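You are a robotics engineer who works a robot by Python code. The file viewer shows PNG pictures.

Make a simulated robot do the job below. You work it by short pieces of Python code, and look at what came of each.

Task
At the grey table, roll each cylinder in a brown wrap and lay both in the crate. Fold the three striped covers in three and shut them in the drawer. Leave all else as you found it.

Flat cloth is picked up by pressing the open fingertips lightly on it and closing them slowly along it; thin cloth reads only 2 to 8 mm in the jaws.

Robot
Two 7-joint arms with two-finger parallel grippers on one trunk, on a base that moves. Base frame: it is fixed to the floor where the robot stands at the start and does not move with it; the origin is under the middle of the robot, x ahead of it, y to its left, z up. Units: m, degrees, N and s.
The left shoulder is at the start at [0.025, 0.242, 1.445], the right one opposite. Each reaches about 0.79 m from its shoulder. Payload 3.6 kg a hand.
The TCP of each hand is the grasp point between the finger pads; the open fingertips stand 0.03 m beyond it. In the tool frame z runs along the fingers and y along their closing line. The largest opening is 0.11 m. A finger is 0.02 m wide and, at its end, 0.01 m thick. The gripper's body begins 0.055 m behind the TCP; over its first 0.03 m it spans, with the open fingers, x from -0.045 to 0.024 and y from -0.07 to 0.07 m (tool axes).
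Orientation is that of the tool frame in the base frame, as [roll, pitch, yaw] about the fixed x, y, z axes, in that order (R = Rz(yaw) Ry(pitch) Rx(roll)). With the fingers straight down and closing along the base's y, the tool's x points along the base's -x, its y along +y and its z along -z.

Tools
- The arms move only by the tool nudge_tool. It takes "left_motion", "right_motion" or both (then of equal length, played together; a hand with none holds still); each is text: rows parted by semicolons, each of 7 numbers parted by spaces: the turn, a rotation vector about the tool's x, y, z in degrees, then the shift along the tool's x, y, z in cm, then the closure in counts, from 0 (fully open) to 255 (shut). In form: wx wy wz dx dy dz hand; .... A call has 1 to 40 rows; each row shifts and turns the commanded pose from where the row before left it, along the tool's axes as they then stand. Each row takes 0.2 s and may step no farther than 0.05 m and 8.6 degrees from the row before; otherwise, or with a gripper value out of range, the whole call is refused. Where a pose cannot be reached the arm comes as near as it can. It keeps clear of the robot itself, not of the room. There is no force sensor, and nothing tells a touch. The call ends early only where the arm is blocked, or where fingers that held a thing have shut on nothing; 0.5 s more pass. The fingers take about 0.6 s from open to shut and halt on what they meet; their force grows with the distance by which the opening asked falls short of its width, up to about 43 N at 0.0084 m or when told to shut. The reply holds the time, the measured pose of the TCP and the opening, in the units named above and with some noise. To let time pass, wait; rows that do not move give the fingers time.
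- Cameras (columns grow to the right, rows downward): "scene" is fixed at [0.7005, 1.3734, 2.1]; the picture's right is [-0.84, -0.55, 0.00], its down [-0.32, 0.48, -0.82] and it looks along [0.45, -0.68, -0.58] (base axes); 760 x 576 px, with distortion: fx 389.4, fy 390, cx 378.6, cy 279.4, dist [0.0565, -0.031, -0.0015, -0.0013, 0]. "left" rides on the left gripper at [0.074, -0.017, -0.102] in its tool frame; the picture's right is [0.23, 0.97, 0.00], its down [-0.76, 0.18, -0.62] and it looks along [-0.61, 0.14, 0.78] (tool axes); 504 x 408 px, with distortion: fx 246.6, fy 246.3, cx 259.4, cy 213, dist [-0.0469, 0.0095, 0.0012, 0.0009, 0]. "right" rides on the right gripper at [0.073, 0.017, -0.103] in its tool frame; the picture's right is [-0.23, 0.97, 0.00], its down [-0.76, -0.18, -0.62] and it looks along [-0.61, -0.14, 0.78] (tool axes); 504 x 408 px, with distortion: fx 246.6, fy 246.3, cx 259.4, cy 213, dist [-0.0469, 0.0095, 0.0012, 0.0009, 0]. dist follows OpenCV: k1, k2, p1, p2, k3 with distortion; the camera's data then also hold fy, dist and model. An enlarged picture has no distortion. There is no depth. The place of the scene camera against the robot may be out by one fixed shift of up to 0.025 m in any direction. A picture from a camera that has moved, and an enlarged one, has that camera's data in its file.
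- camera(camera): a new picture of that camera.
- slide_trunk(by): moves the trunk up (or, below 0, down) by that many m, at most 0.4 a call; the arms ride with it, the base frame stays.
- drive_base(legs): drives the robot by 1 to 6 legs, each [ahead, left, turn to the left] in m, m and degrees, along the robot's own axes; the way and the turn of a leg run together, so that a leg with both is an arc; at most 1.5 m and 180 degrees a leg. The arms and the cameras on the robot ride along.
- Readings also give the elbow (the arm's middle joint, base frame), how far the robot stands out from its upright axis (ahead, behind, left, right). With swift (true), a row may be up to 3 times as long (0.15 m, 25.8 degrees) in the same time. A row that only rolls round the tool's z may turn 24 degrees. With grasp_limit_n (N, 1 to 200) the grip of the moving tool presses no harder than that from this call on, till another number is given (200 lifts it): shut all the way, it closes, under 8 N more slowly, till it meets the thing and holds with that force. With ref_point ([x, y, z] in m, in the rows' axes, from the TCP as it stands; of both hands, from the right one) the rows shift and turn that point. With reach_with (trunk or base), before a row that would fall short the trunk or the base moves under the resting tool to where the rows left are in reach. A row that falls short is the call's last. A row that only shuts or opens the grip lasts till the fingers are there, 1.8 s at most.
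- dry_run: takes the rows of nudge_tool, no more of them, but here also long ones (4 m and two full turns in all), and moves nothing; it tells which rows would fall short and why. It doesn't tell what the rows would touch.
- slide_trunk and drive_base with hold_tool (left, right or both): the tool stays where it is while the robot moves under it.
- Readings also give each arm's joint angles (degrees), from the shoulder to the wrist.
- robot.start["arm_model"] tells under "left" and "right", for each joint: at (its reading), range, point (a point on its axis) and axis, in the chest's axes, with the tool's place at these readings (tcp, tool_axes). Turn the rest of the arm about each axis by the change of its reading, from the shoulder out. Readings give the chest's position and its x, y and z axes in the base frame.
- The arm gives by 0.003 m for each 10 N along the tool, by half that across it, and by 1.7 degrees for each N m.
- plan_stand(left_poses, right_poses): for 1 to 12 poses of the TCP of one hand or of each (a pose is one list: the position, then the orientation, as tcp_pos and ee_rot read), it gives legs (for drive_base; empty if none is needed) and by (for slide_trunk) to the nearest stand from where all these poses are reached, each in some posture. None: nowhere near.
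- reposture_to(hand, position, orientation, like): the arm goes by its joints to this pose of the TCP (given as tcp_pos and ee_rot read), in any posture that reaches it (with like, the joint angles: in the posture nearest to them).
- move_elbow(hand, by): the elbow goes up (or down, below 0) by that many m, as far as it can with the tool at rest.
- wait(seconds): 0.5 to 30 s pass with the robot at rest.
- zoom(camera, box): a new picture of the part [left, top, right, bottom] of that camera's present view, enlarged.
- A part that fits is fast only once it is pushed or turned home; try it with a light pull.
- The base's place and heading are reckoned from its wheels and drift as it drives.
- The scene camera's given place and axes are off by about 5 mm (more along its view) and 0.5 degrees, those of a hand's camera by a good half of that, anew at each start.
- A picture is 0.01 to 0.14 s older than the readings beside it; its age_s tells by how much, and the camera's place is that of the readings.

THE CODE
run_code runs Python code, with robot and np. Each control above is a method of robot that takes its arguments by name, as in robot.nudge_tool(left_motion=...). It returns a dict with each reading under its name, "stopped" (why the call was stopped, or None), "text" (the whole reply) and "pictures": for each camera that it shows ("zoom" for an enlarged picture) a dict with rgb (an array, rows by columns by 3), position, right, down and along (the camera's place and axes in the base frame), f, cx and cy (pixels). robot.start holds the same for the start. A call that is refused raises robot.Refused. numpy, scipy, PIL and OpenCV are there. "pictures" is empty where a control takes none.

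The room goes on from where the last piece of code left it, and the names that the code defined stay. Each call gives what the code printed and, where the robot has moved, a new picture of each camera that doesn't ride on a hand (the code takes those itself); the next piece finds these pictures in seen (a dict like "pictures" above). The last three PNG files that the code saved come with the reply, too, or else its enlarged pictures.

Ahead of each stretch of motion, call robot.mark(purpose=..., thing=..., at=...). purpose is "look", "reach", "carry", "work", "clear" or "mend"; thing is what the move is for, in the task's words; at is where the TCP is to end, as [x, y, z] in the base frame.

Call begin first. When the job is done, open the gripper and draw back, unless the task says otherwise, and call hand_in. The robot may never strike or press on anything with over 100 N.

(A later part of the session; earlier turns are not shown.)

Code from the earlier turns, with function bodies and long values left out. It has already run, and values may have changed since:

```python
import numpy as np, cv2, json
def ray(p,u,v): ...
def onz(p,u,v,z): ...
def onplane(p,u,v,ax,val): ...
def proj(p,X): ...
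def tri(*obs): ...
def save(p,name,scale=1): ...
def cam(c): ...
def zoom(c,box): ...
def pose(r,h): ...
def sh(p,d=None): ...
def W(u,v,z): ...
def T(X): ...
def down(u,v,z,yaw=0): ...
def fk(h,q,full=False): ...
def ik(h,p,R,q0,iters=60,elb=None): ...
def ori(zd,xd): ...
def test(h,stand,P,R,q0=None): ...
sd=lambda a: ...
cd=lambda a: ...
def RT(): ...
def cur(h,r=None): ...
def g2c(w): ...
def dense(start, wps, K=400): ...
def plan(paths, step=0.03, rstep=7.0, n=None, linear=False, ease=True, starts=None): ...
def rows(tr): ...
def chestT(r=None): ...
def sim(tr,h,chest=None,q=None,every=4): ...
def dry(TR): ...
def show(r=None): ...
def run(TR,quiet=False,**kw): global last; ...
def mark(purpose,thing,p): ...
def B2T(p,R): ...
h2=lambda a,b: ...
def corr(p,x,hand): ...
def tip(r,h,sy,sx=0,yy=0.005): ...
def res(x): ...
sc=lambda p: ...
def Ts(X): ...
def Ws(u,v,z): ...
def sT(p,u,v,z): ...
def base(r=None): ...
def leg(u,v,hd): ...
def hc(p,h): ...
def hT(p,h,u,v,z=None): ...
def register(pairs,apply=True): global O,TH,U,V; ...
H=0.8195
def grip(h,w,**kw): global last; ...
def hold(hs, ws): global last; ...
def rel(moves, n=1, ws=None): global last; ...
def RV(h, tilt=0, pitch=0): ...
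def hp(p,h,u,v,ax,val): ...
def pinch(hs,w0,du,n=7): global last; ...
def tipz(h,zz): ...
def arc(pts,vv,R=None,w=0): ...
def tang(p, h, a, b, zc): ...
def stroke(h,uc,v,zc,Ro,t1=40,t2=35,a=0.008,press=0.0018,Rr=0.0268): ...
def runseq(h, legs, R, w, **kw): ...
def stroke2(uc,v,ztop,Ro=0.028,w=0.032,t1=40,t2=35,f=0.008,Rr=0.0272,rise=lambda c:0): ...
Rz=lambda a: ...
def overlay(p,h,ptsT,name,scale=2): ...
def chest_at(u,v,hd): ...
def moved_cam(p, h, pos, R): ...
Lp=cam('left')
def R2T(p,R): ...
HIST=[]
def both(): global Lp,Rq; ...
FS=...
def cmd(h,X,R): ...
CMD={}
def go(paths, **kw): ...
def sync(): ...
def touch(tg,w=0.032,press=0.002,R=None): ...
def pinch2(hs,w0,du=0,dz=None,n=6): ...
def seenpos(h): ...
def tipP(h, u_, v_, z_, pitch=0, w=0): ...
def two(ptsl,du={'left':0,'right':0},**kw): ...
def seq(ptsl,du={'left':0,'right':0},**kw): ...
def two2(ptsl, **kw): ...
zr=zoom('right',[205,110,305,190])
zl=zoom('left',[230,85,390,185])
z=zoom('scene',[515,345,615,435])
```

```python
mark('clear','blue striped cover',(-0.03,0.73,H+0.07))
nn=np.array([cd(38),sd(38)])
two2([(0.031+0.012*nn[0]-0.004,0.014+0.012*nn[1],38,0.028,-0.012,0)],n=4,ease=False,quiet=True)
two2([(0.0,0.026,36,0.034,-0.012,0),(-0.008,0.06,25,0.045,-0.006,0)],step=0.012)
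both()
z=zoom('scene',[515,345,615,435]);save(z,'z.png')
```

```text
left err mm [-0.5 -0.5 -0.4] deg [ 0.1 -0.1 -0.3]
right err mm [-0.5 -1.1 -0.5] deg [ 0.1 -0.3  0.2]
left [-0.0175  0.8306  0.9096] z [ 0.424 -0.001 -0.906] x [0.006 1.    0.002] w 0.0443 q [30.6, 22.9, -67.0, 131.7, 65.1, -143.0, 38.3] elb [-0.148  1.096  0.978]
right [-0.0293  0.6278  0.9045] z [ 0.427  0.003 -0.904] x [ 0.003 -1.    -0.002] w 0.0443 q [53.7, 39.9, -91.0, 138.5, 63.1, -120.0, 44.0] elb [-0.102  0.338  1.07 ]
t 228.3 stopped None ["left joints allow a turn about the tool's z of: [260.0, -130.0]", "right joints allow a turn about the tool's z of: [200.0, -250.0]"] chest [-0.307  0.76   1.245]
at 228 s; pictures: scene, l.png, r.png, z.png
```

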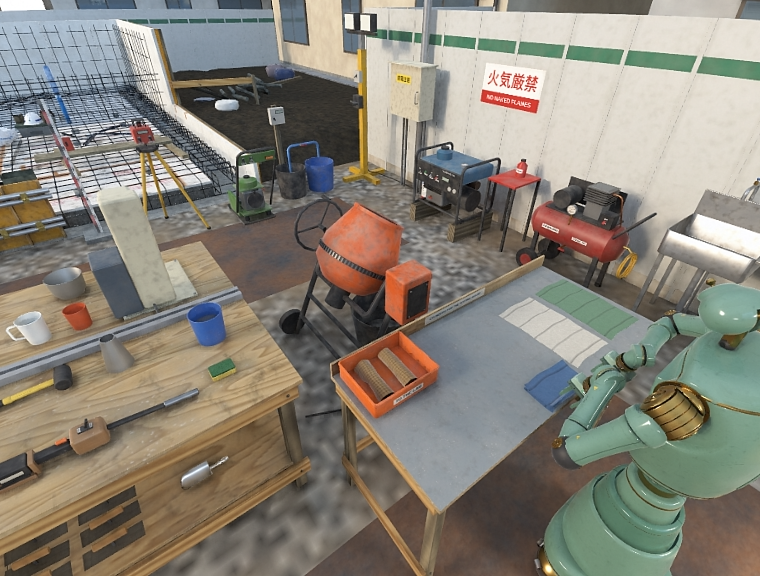

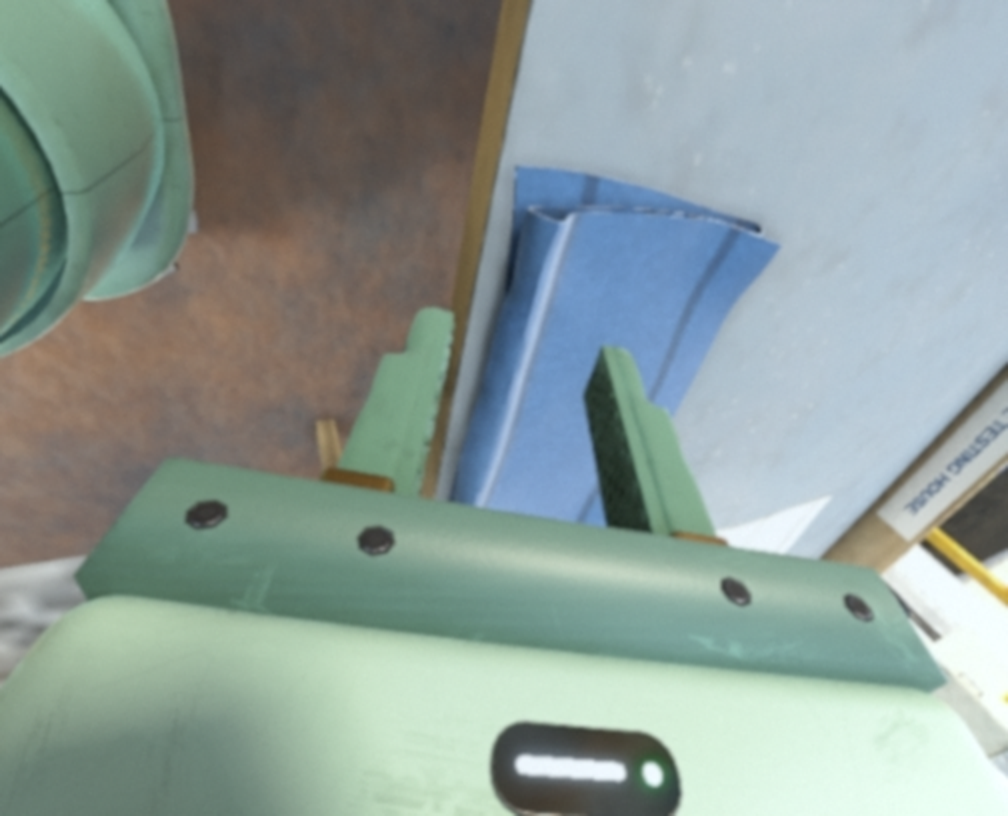

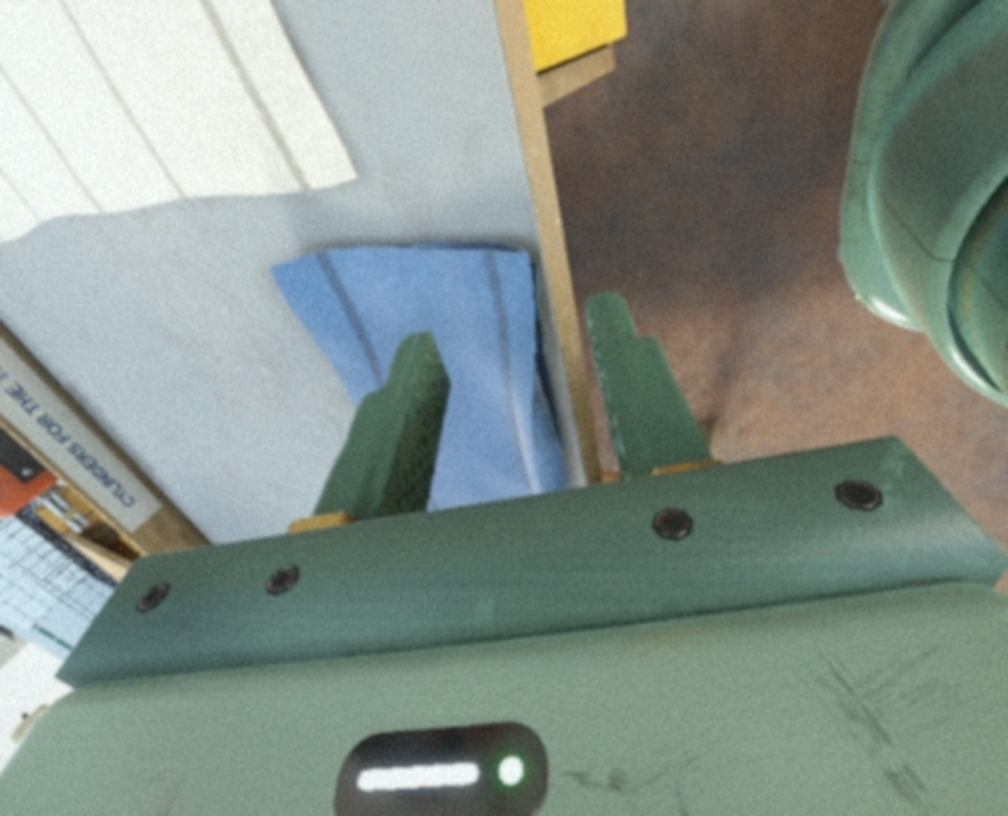

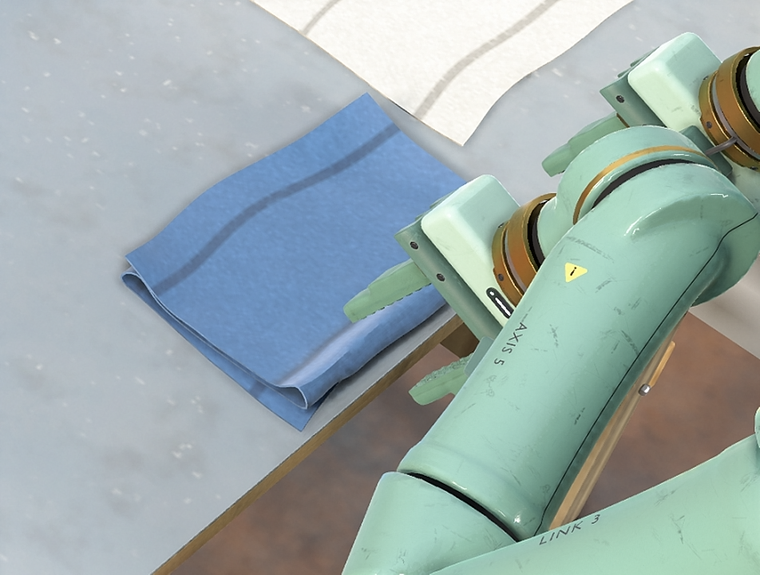

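```python
BL={'botNL':hT(Lp,'l',*h2(516,167)),'topFL':hT(Lp,'l',*h2(779,246),H+0.008),'foldL':hT(Lp,'l',*h2(527,210),H+0.008),'NR':hT(Rq,'r',*h2(529,251),H+0.004),'FR':hT(Rq,'r',*h2(271,268),H+0.006)}
for k in BL:print(k,BL[k].round(3))
print('white NL',hT(Rq,'r',*h2(356,178)).round(3),FS['wNL'],{k:np.round(FS[k],3).tolist() for k in FS})
pS=seen['scene']
for a in [(655,262),(700,268),(640,305),(690,300)]:
    print(a,[sT(pS,*a,zz).round(2).tolist() for zz in (0.0,0.8)])
lg=leg(-0.345,0.46,0);print(lg)
mark('reach','white striped cover',(-0.02,0.46,H+0.09))
last=robot.drive_base(legs=[lg]);sync();show();print(base())
both()
```

```text
botNL [0.007 0.874 0.82 ]
topFL [0.154 0.859 0.828]
foldL [0.011 0.862 0.828]
NR [0.002 0.623 0.824]
FR [0.154 0.621 0.826]
white NL [0.078 0.587 0.82 ] [0.0746 0.5852 0.8205] {'bNL': [0.08, 0.884, 0.82], 'bNR': [0.073, 0.636, 0.82], 'wNL': [0.075, 0.585, 0.82], 'wNR': [0.078, 0.339, 0.82], 'gNL': [0.079, 0.305, 0.82], 'gNR': [0.074, 0.055, 0.82], 'w1L': [0.107, 0.587, 0.82], 'w2L': [0.199, 0.58, 0.82], 'b3L': [0.294, 0.865, 0.82], 'b2L': [0.203, 0.874, 0.82]}
(655, 262) [[0.69, -2.18, 0.0], [0.29, -0.6, 0.8]]
(700, 268) [[0.38, -2.41, 0.0], [0.1, -0.74, 0.8]]
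(640, 305) [[0.44, -1.37, 0.0], [0.14, -0.1, 0.8]]
(690, 300) [[0.23, -1.78, 0.0], [0.0, -0.35, 0.8]]
[-0.0008989478558335204, -0.29919728032578435, 0.7215647413339924]
left [-0.0212  0.5348  0.9094] z [ 0.426  0.003 -0.905] x [-0.003  1.     0.002] w 0.0443 q [30.6, 22.9, -67.0, 131.7, 65.0, -142.9, 38.3] elb [-0.153  0.8    0.978]
right [-0.0313  0.3315  0.9043] z [ 0.427  0.007 -0.904] x [ 0.012 -1.    -0.002] w 0.0443 q [53.7, 39.9, -91.0, 138.4, 63.0, -120.0, 44.0] elb [-0.102  0.042  1.07 ]
t 231.0 stopped None [] chest [-0.31   0.461  1.245]
(np.float64(-0.34817266334981956), np.float64(0.4617629463609008), np.float64(-0.2215647413339923))
at 231 s; pictures: scene, l.png, r.png
```

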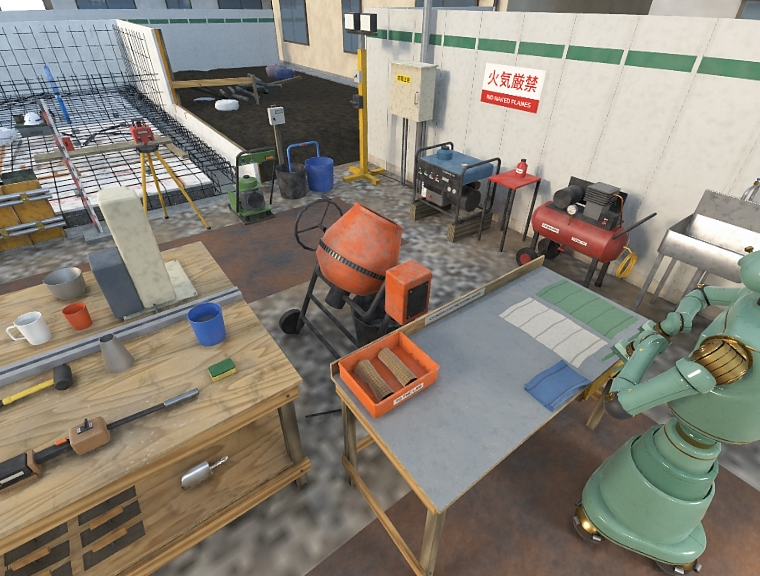

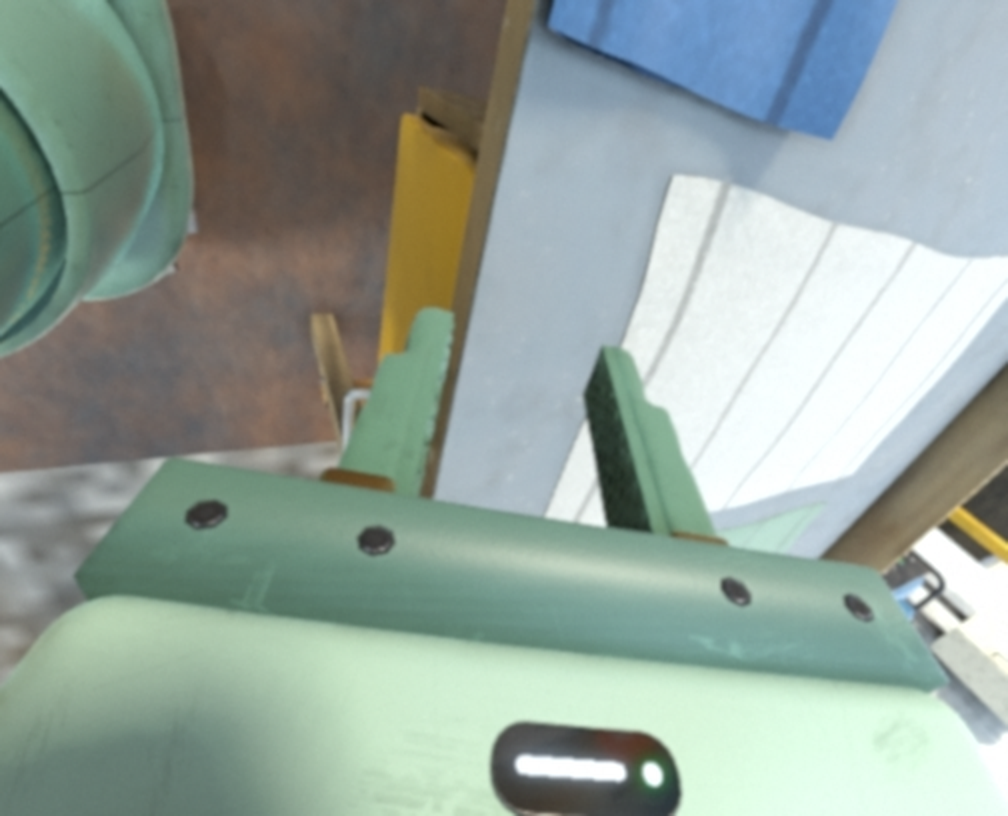

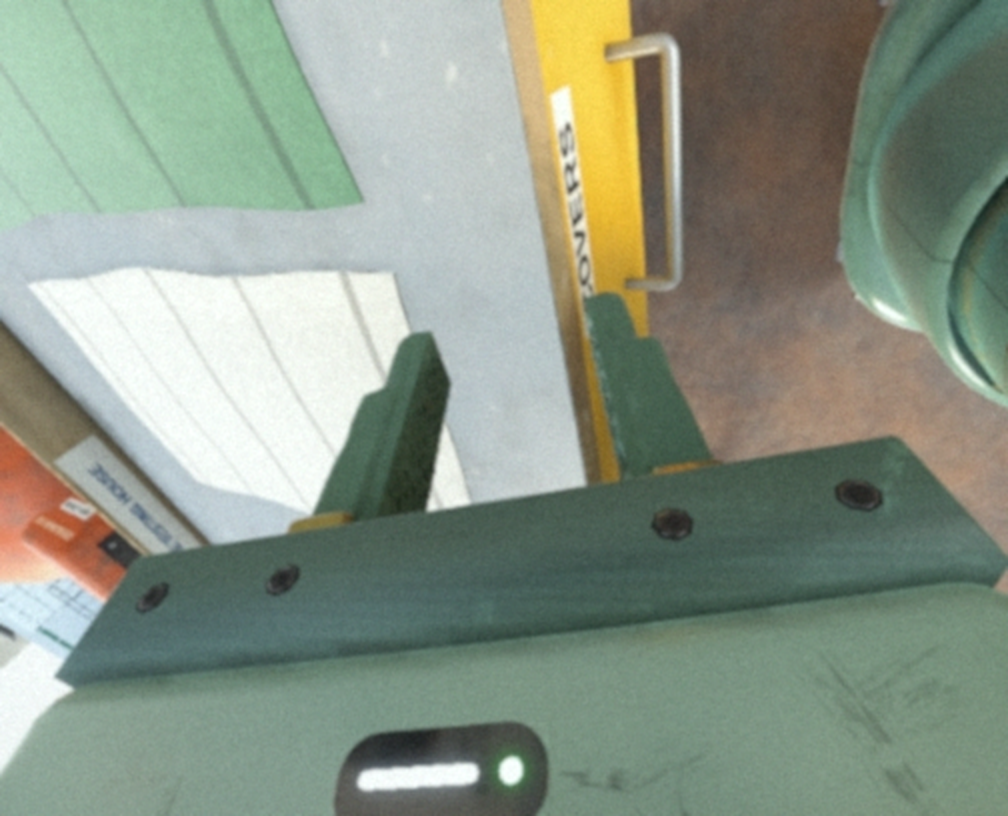

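```python
def B(p,h,x,y,z=None): return onz(hc(p,h),*h2(x,y),H if z is None else z)
register([(FS['wNL'],B(Lp,'l',673,175)),(FS['w1L'],B(Lp,'l',726,183)),(FS['w2L'],B(Lp,'l',835,224)),(FS['wNR'],B(Rq,'r',393,272)),(FS['gNL'],B(Rq,'r',363,203))])
sync();print(base())
for nm,p_,h,pts in [('L',Lp,'l',[(673,175),(726,183),(835,224),(914,241),(972,257),(534,50),(446,440)]),('R',Rq,'r',[(393,272),(343,272),(236,277),(145,268),(85,278),(27,286),(503,20),(582,470)])]:
    print(nm,[hT(p_,h,*h2(*a))[:2].round(3).tolist() for a in pts])
VV={'left':0.555,'right':0.364}
for pi_ in (-20,-35):
    dry(plan({h:[tipP(h,0.216,VV[h],0.0,0,0.048),tipP(h,-0.012,VV[h],0.122,0,0),tipP(h,0.14,VV[h],0.014,pi_,0)] for h in VV},starts=CMD))
```

```text
th -20.19961529279756 o [ 0.348  -0.5845] res mm [[0.8, 2.0], [-0.2, 1.5], [-0.3, 0.1], [-0.3, -3.0], [0.1, -0.7]]
(np.float64(-0.3459749290933306), np.float64(0.46268646679286174), np.float64(-0.10038470720244064))
L [[0.075, 0.587], [0.106, 0.588], [0.199, 0.58], [0.288, 0.579], [0.379, 0.576], [0.002, 0.614], [-0.002, 0.453]]
R [[0.078, 0.336], [0.11, 0.335], [0.198, 0.334], [0.289, 0.324], [0.385, 0.327], [0.505, 0.33], [-0.003, 0.257], [0.001, 0.451]]
DRY every row is in reach
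DRY left hand would fall short: row 27, 28 (row 27: the arm is stretched; short by 0.004 m and 1.0 degrees; the last pose is in reach with the trunk moved by -0.15 m; with reach_with the robot looks for a place from which the rows are in reach)
right hand would fall short: row 28 (row 28: the arm is stretched; short by 0.009 m and 1.0 degrees; the last pose is in reach with the trunk moved by -0.1 m; with reach_with the robot looks for a place from which the rows are in reach)
at 231 s; pictures: scene
```

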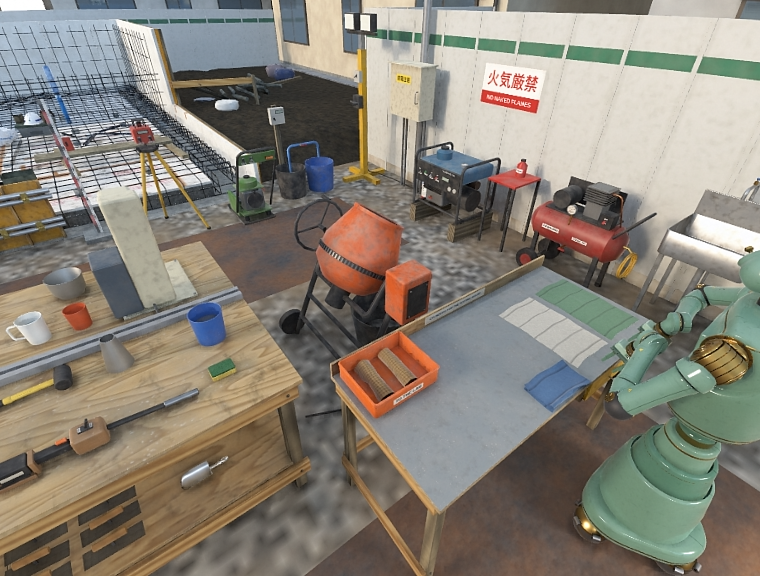

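```python
VV={'left':0.555,'right':0.359}
mark('reach','white striped cover',(0.218,0.457,H+0.03))
two([(0.12,0.055,8,0.049),(0.205,0.03,0,0.049),(0.218,0.006,0,0.049)],step=0.03)
two([(0.218,-0.0007,0,0.049)],n=2,ease=False)
both()
```

```text
left err mm [ 0.2 -0.1 -0.2] deg [-0.2 -0.1 -0.2]
right err mm [ 0.1  0.5 -0.3] deg [-0.   0.2  0.1]
left [0.2223 0.5515 0.8569] z [ 0.002 -0.003 -1.   ] x [ 0.003  1.    -0.003] w 0.0502 q [58.6, 3.3, -50.0, 51.3, 74.6, -109.3, -20.7] elb [-0.027  0.699  1.069]
right [0.2158 0.3571 0.8545] z [-0.003 -0.    -1.   ] x [ 0.002 -1.     0.   ] w 0.0502 q [67.0, 11.1, -73.9, 55.0, 91.5, -98.3, -18.3] elb [-0.012  0.188  1.1  ]
t 233.8 stopped None ["left joints allow a turn about the tool's z of: [150.0, -200.0]", "right joints allow a turn about the tool's z of: [190.0, -150.0]"] chest [-0.308  0.463  1.245]
left err mm [-0.5  0.   0.6] deg [-0.1 -0.1 -0.2]
right err mm [0.  0.2 1.9] deg [-0.1  0.2  0.1]
left [0.2216 0.5516 0.851 ] z [ 0.002 -0.002 -1.   ] x [ 0.003  1.    -0.002] w 0.0484 q [58.5, 3.0, -50.2, 50.1, 73.8, -108.0, -21.7] elb [-0.028  0.698  1.069]
right [0.2157 0.3568 0.85  ] z [-0.003 -0.002 -1.   ] x [ 0.002 -1.     0.002] w 0.0493 q [66.7, 10.7, -73.9, 54.0, 90.8, -97.6, -19.0] elb [-0.012  0.19   1.099]
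t 235.2 stopped None ["left joints allow a turn about the tool's z of: [150.0, -220.0]", "right joints allow a turn about the tool's z of: [190.0, -150.0]"] chest [-0.308  0.463  1.245]
at 235 s; pictures: scene, l.png, r.png
```

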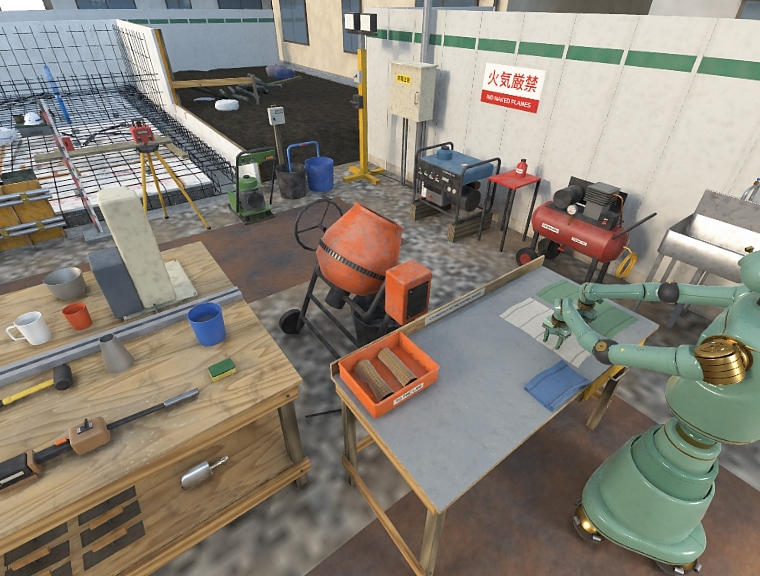

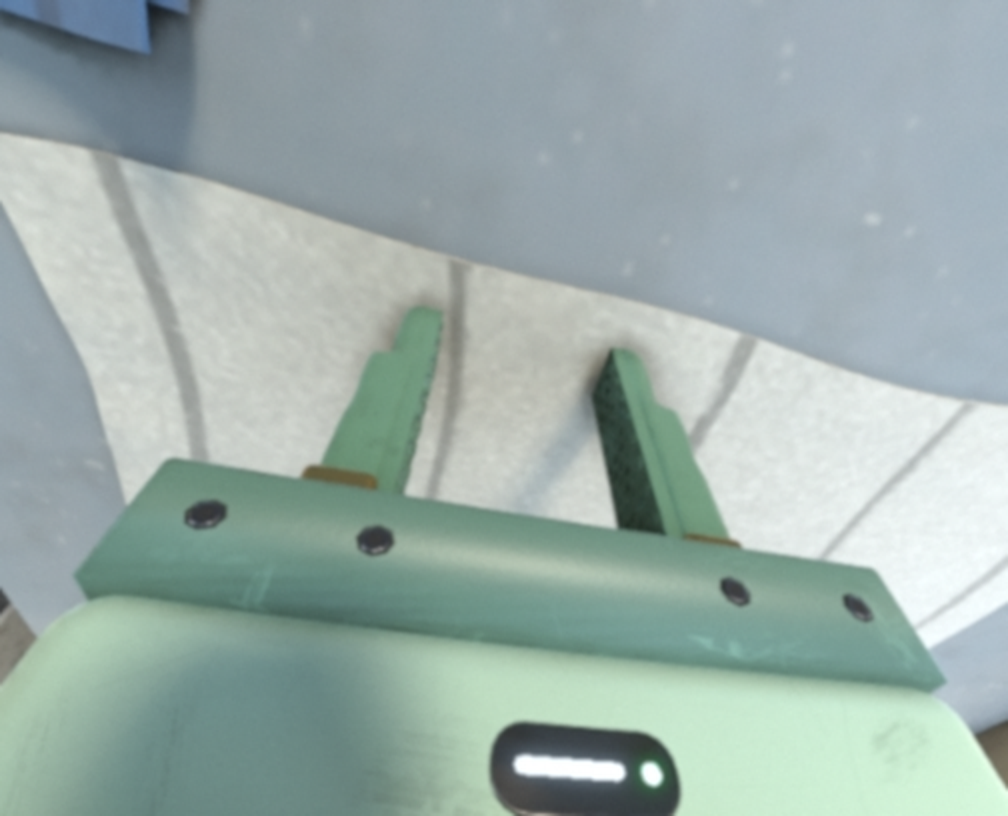

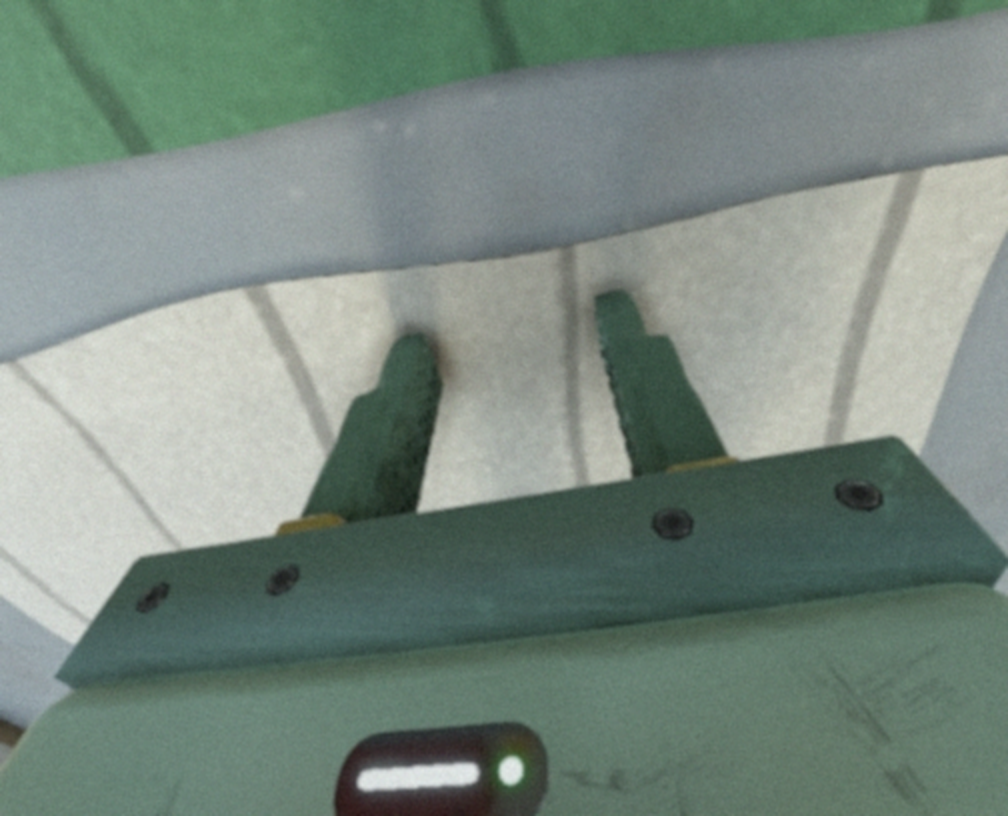

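```python
mark('work','white striped cover',(0.218,0.457,H+0.03))
pinch2(['left','right'],0.049,dz={'left':-0.0015},n=10)
both()
```

```text
left err mm [-0.2 -0.4  1.8] deg [ 0.2 -0.2  0.1]
right err mm [-0.6  0.4  2.6] deg [ 0.2 -0.  -0. ]
left [0.2219 0.5512 0.8507] z [ 0.003  0.003 -1.   ] x [-0.002  1.     0.003] w 0.0022 q [58.7, 2.6, -50.4, 49.4, 73.4, -107.8, -21.6] elb [-0.027  0.695  1.07 ]
right [0.2151 0.357  0.8507] z [ 0.     0.003 -1.   ] x [-0.    -1.    -0.003] w 0.0071 q [66.6, 10.9, -73.7, 54.4, 90.8, -97.4, -19.0] elb [-0.013  0.189  1.099]
t 244.0 stopped None ["left joints allow a turn about the tool's z of: [150.0, -220.0]", "right joints allow a turn about the tool's z of: [190.0, -150.0]"] chest [-0.309  0.463  1.245]
at 244 s; pictures: scene, l.png, r.png
```

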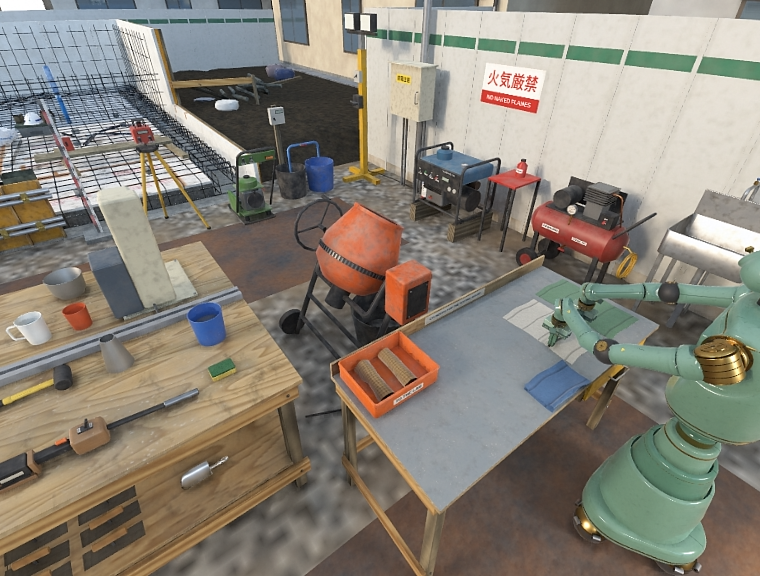

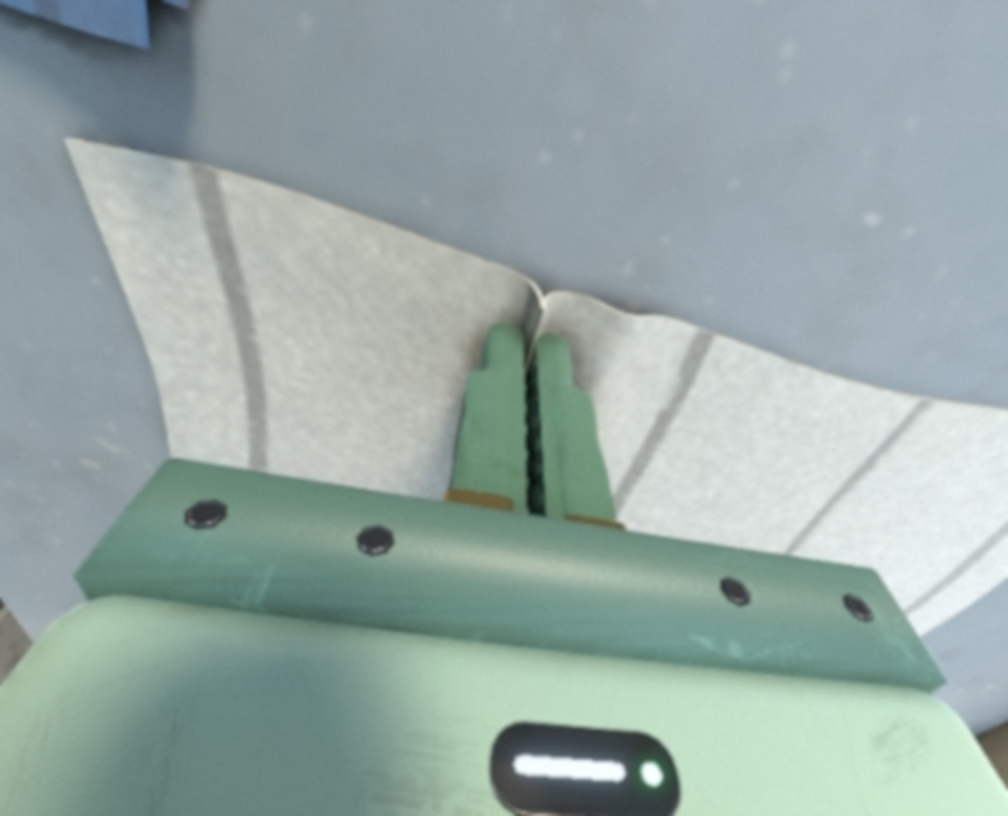

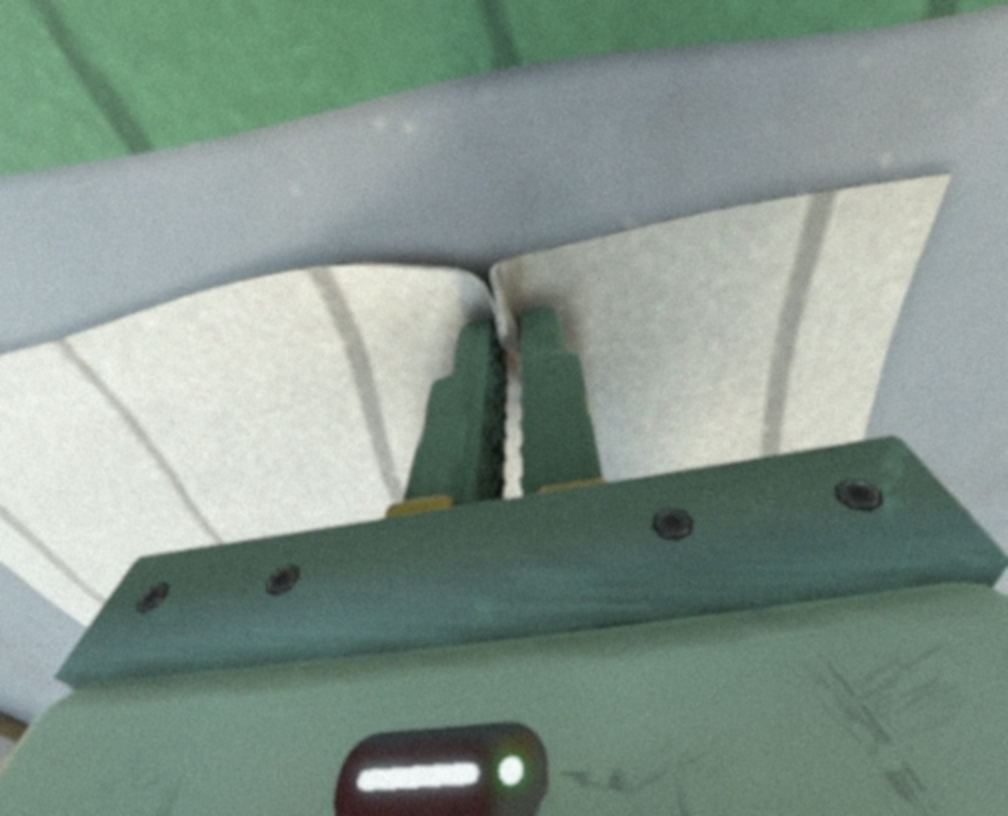

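```python
print('L',[hT(Lp,'l',*h2(*a))[:2].round(3).tolist() for a in [(65,138),(203,165),(704,334),(925,400)]],seenpos('left').round(3))
print('R',[hT(Rq,'r',*h2(*a))[:2].round(3).tolist() for a in [(949,174),(820,194),(318,267),(62,339)]],seenpos('right').round(3))
L0,R0,_=HIST[-2]
print('L0',[hT(L0,'l',*h2(*a))[:2].round(3).tolist() for a in [(104,152),(459,262),(749,338),(968,403)]])
print('R0',[hT(R0,'r',*h2(*a))[:2].round(3).tolist() for a in [(910,172),(567,246),(255,287),(12,361)]])
```

```text
L [[0.098, 0.59], [0.13, 0.59], [0.268, 0.576], [0.35, 0.571]] [0.218 0.555 0.851]
R [[0.098, 0.337], [0.13, 0.335], [0.265, 0.324], [0.355, 0.324]] [0.217 0.359 0.851]
L0 [[0.106, 0.589], [0.195, 0.58], [0.282, 0.577], [0.366, 0.573]]
R0 [[0.108, 0.334], [0.196, 0.333], [0.285, 0.324], [0.376, 0.326]]
at 244 s; pictures: none, as the robot has not moved
```

```python
mark('work','white striped cover',(-0.005,0.457,H+0.158))
two([(0.205,0.02),(0.165,0.07),(0.10,0.125),(0.05,0.128),(-0.005,0.128)],step=0.018)
both()
z=zoom('scene',[535,300,635,400]);save(z,'z.png')
```

```text
left err mm [-0.2  0.5 -0.3] deg [-0.1 -0.1 -0. ]
right err mm [ 0.5  0.5 -0.2] deg [-0. -0. -0.]
left [-0.0011  0.5521  0.9788] z [ 0.002 -0.002 -1.   ] x [ 0.     1.    -0.002] w 0.0022 q [62.5, 28.6, -70.4, 124.4, 118.3, -137.1, 49.1] elb [-0.042  0.829  1.094]
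right [-0.0068  0.3571  0.9766] z [ 0. -0. -1.] x [-0. -1.  0.] w 0.0025 q [77.0, 34.3, -86.2, 126.7, 111.5, -114.8, 39.3] elb [-0.03   0.069  1.157]
t 248.0 stopped None ["left joints allow a turn about the tool's z of: [230.0, -130.0]", "right joints allow a turn about the tool's z of: [140.0, -230.0]"] chest [-0.308  0.463  1.245]
at 249 s; pictures: scene, l.png, r.png, z.png
```

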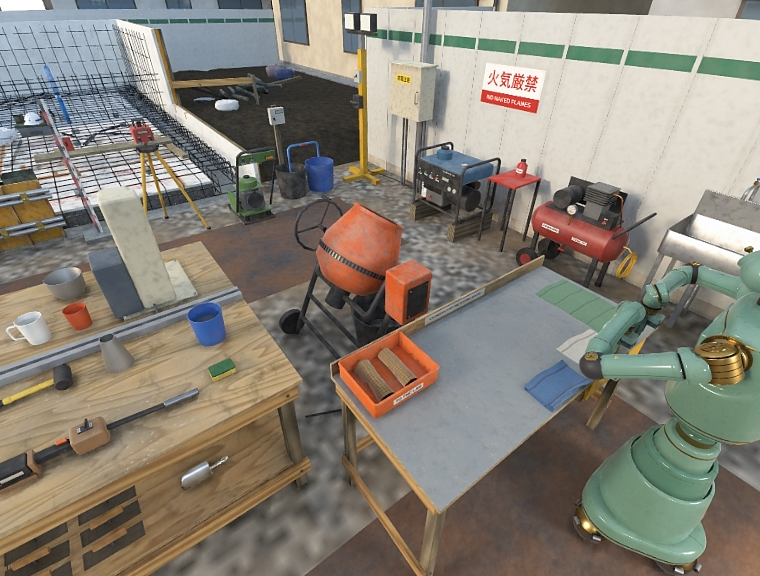

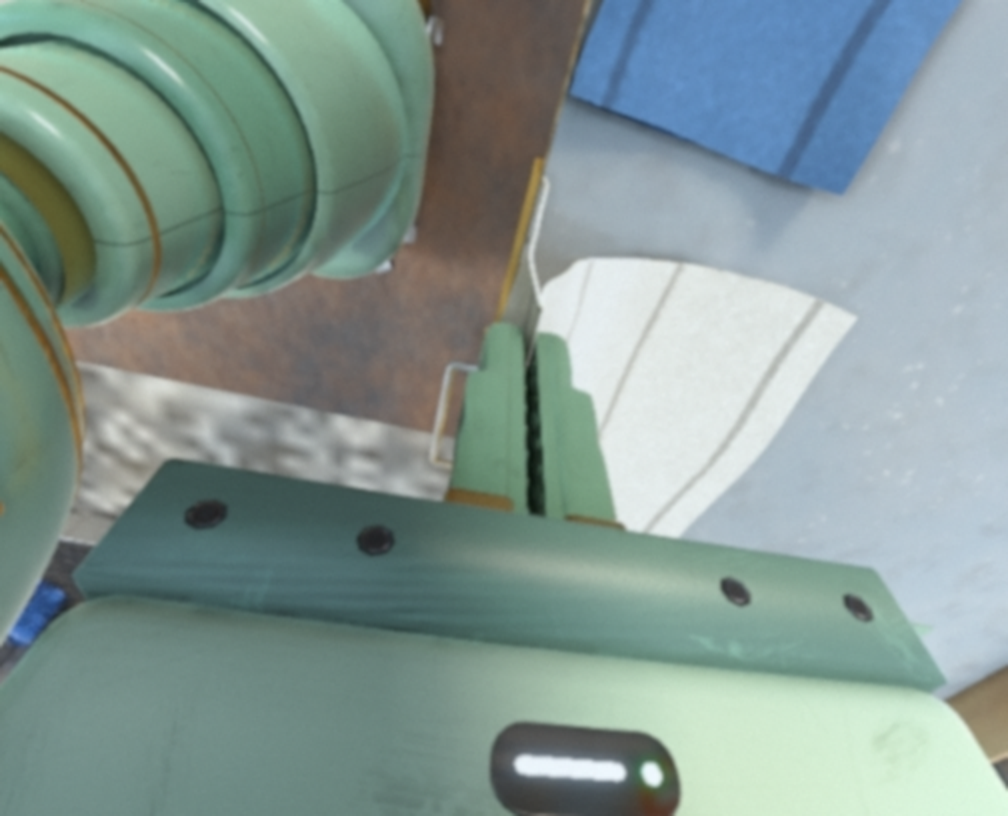

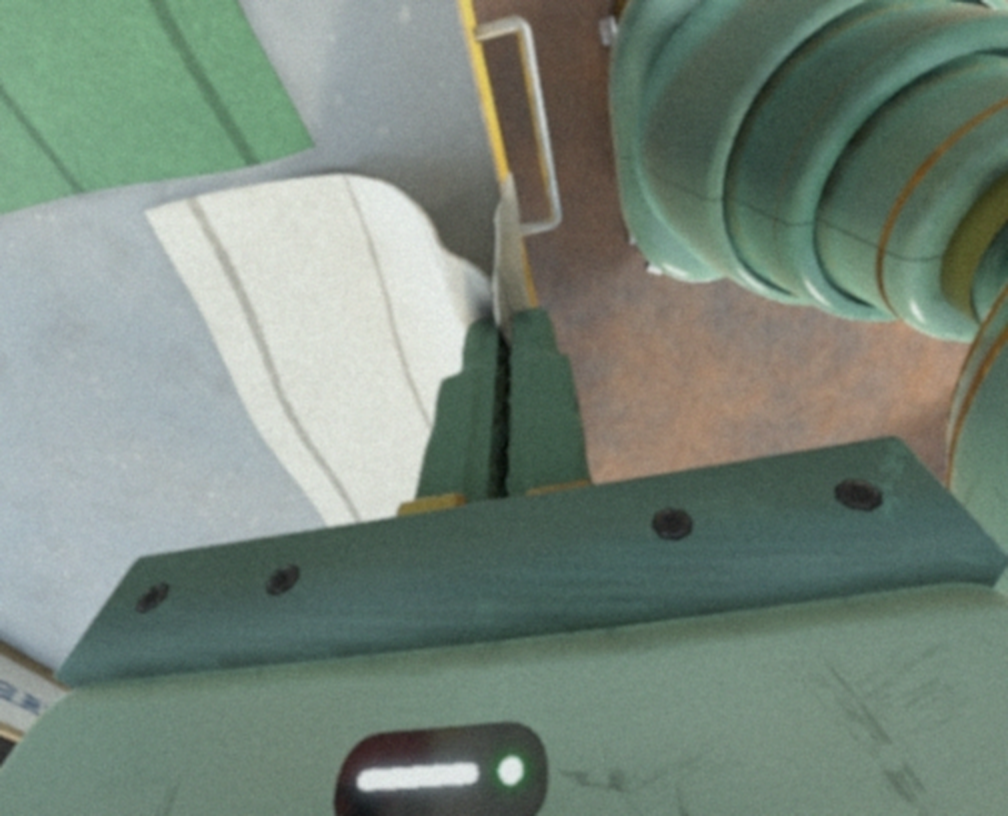

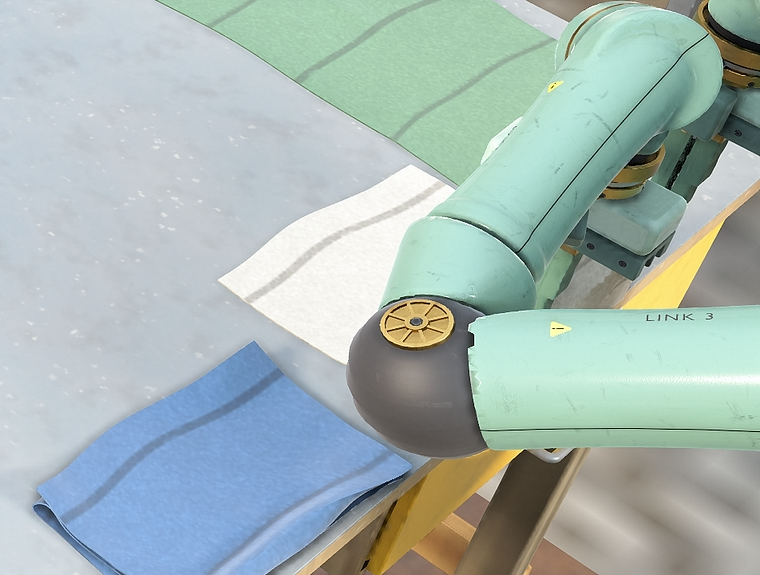

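```python
print('L',[hT(Lp,'l',*h2(*a))[:2].round(3).tolist() for a in [(857,318),(821,299),(683,262),(752,462),(680,535)]],seenpos('left').round(3))
print('R',[hT(Rq,'r',*h2(*a))[:2].round(3).tolist() for a in [(144,211),(191,198),(344,175),(250,420),(327,524)]],seenpos('right').round(3))
print([sT(z,*a,H)[:2].round(3).tolist() for a in [(218,281),(411,164),(290,222)]])
```

```text
L [[0.193, 0.553], [0.166, 0.558], [0.081, 0.559], [0.191, 0.437], [0.175, 0.35]] [-0.005  0.555  0.979]
R [[0.178, 0.307], [0.151, 0.308], [0.071, 0.318], [0.2, 0.442], [0.199, 0.552]] [-0.004  0.36   0.977]
[[0.194, 0.56], [0.179, 0.309], [0.199, 0.454]]
at 249 s; pictures: none, as the robot has not moved
```

```python
print(hT(Lp,'l',*h2(545,178),0.83).round(3),hT(Rq,'r',*h2(510,177),0.83).round(3))
zl=zoom('left',[225,70,345,190]);zr=zoom('right',[180,70,300,190]);save(zl,'zl.png',2);save(zr,'zr.png',2)
```

```text
[-0.001  0.584  0.83 ] [-0.008  0.336  0.83 ]
at 249 s; pictures: zl.png, zr.png
```

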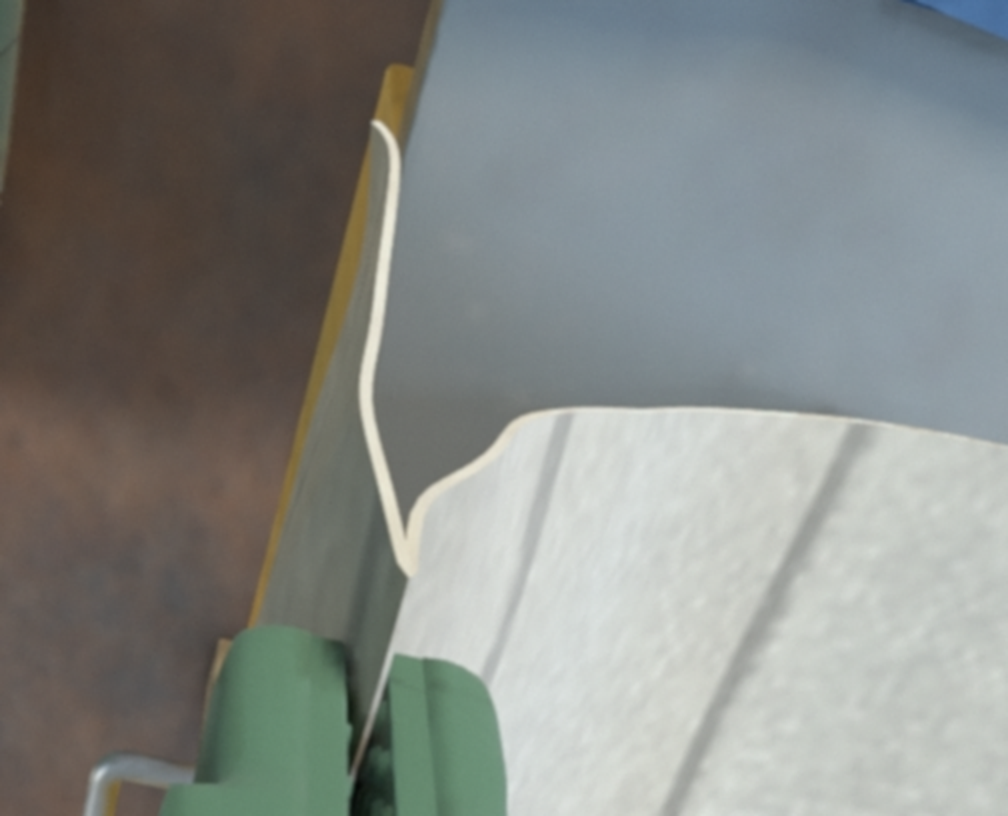

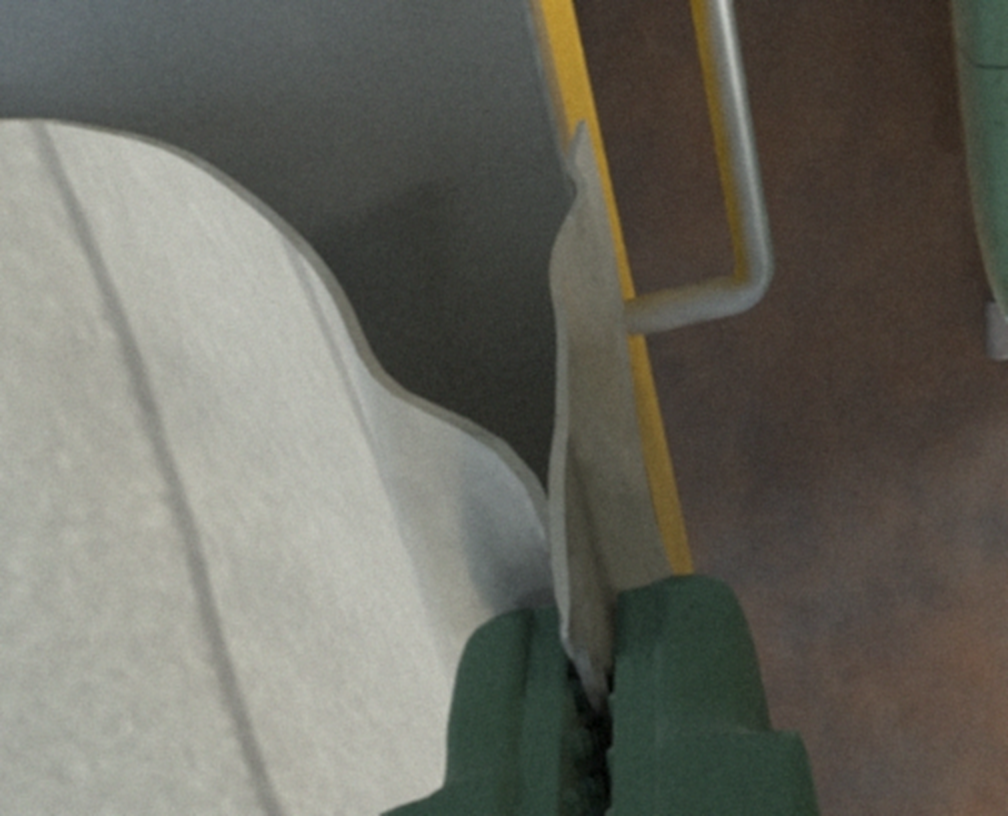

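```python
mark('work','white striped cover',(-0.035,0.457,H+0.158))
two2([(-0.042,0.129,0,0,0.017,0.0)],step=0.012)
both()
```

```text
left err mm [-0.1  0.1 -0. ] deg [ 0.   0.1 -0.1]
right err mm [-0.2  1.1  0.5] deg [-0. -0. -0.]
left [-0.038   0.5517  0.9801] z [-0.002  0.    -1.   ] x [0.002 1.    0.   ] w 0.0022 q [63.1, 29.2, -73.8, 131.2, 119.2, -136.8, 56.2] elb [-0.042  0.831  1.095]
right [-0.0275  0.3577  0.9783] z [ 0. -0. -1.] x [-0. -1.  0.] w 0.0025 q [76.7, 34.4, -86.7, 130.8, 111.7, -115.8, 43.8] elb [-0.031  0.068  1.155]
t 250.3 stopped None ["left joints allow a turn about the tool's z of: [240.0, -130.0]", "right joints allow a turn about the tool's z of: [130.0, -240.0]"] chest [-0.308  0.463  1.244]
at 251 s; pictures: scene, l.png, r.png
```

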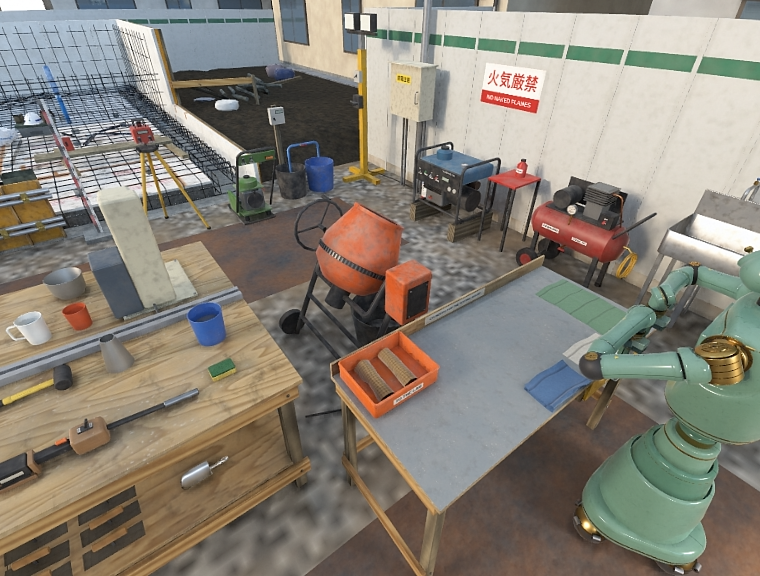

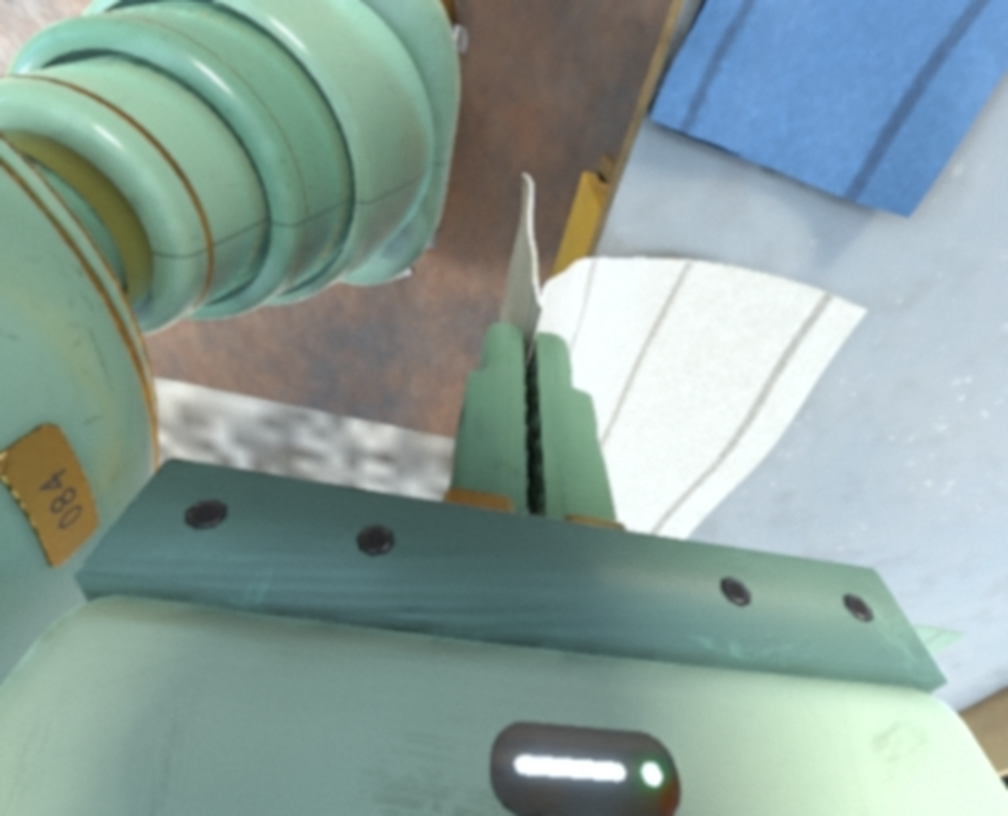

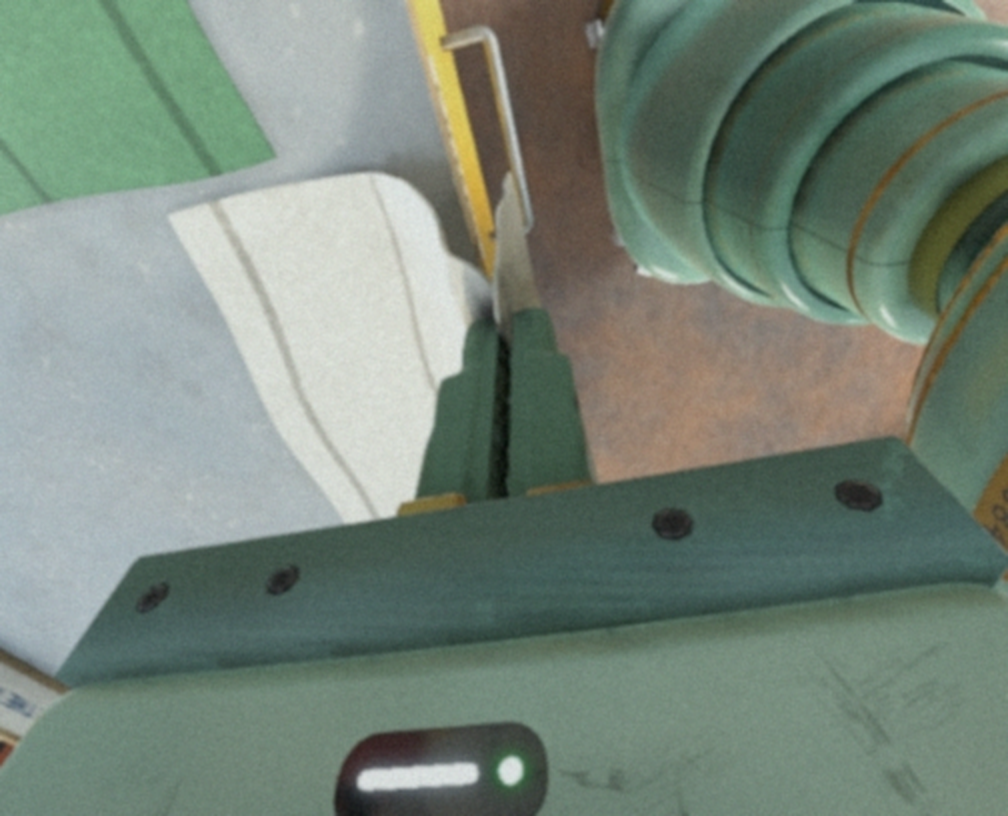

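```python
print('L',[hT(Lp,'l',*h2(*a))[:2].round(3).tolist() for a in [(868,310),(830,294),(691,261),(760,462),(690,537)]],seenpos('left').round(3))
print('R',[hT(Rq,'r',*h2(*a))[:2].round(3).tolist() for a in [(167,214),(213,201),(368,173),(272,420),(344,522)]],seenpos('right').round(3))
z=zoom('scene',[535,300,635,400]);save(z,'z.png')
```

```text
L [[0.159, 0.559], [0.132, 0.562], [0.048, 0.56], [0.159, 0.438], [0.147, 0.349]] [-0.042  0.555  0.98 ]
R [[0.148, 0.312], [0.121, 0.313], [0.039, 0.32], [0.165, 0.447], [0.164, 0.555]] [-0.025  0.36   0.978]
at 251 s; pictures: z.png
```

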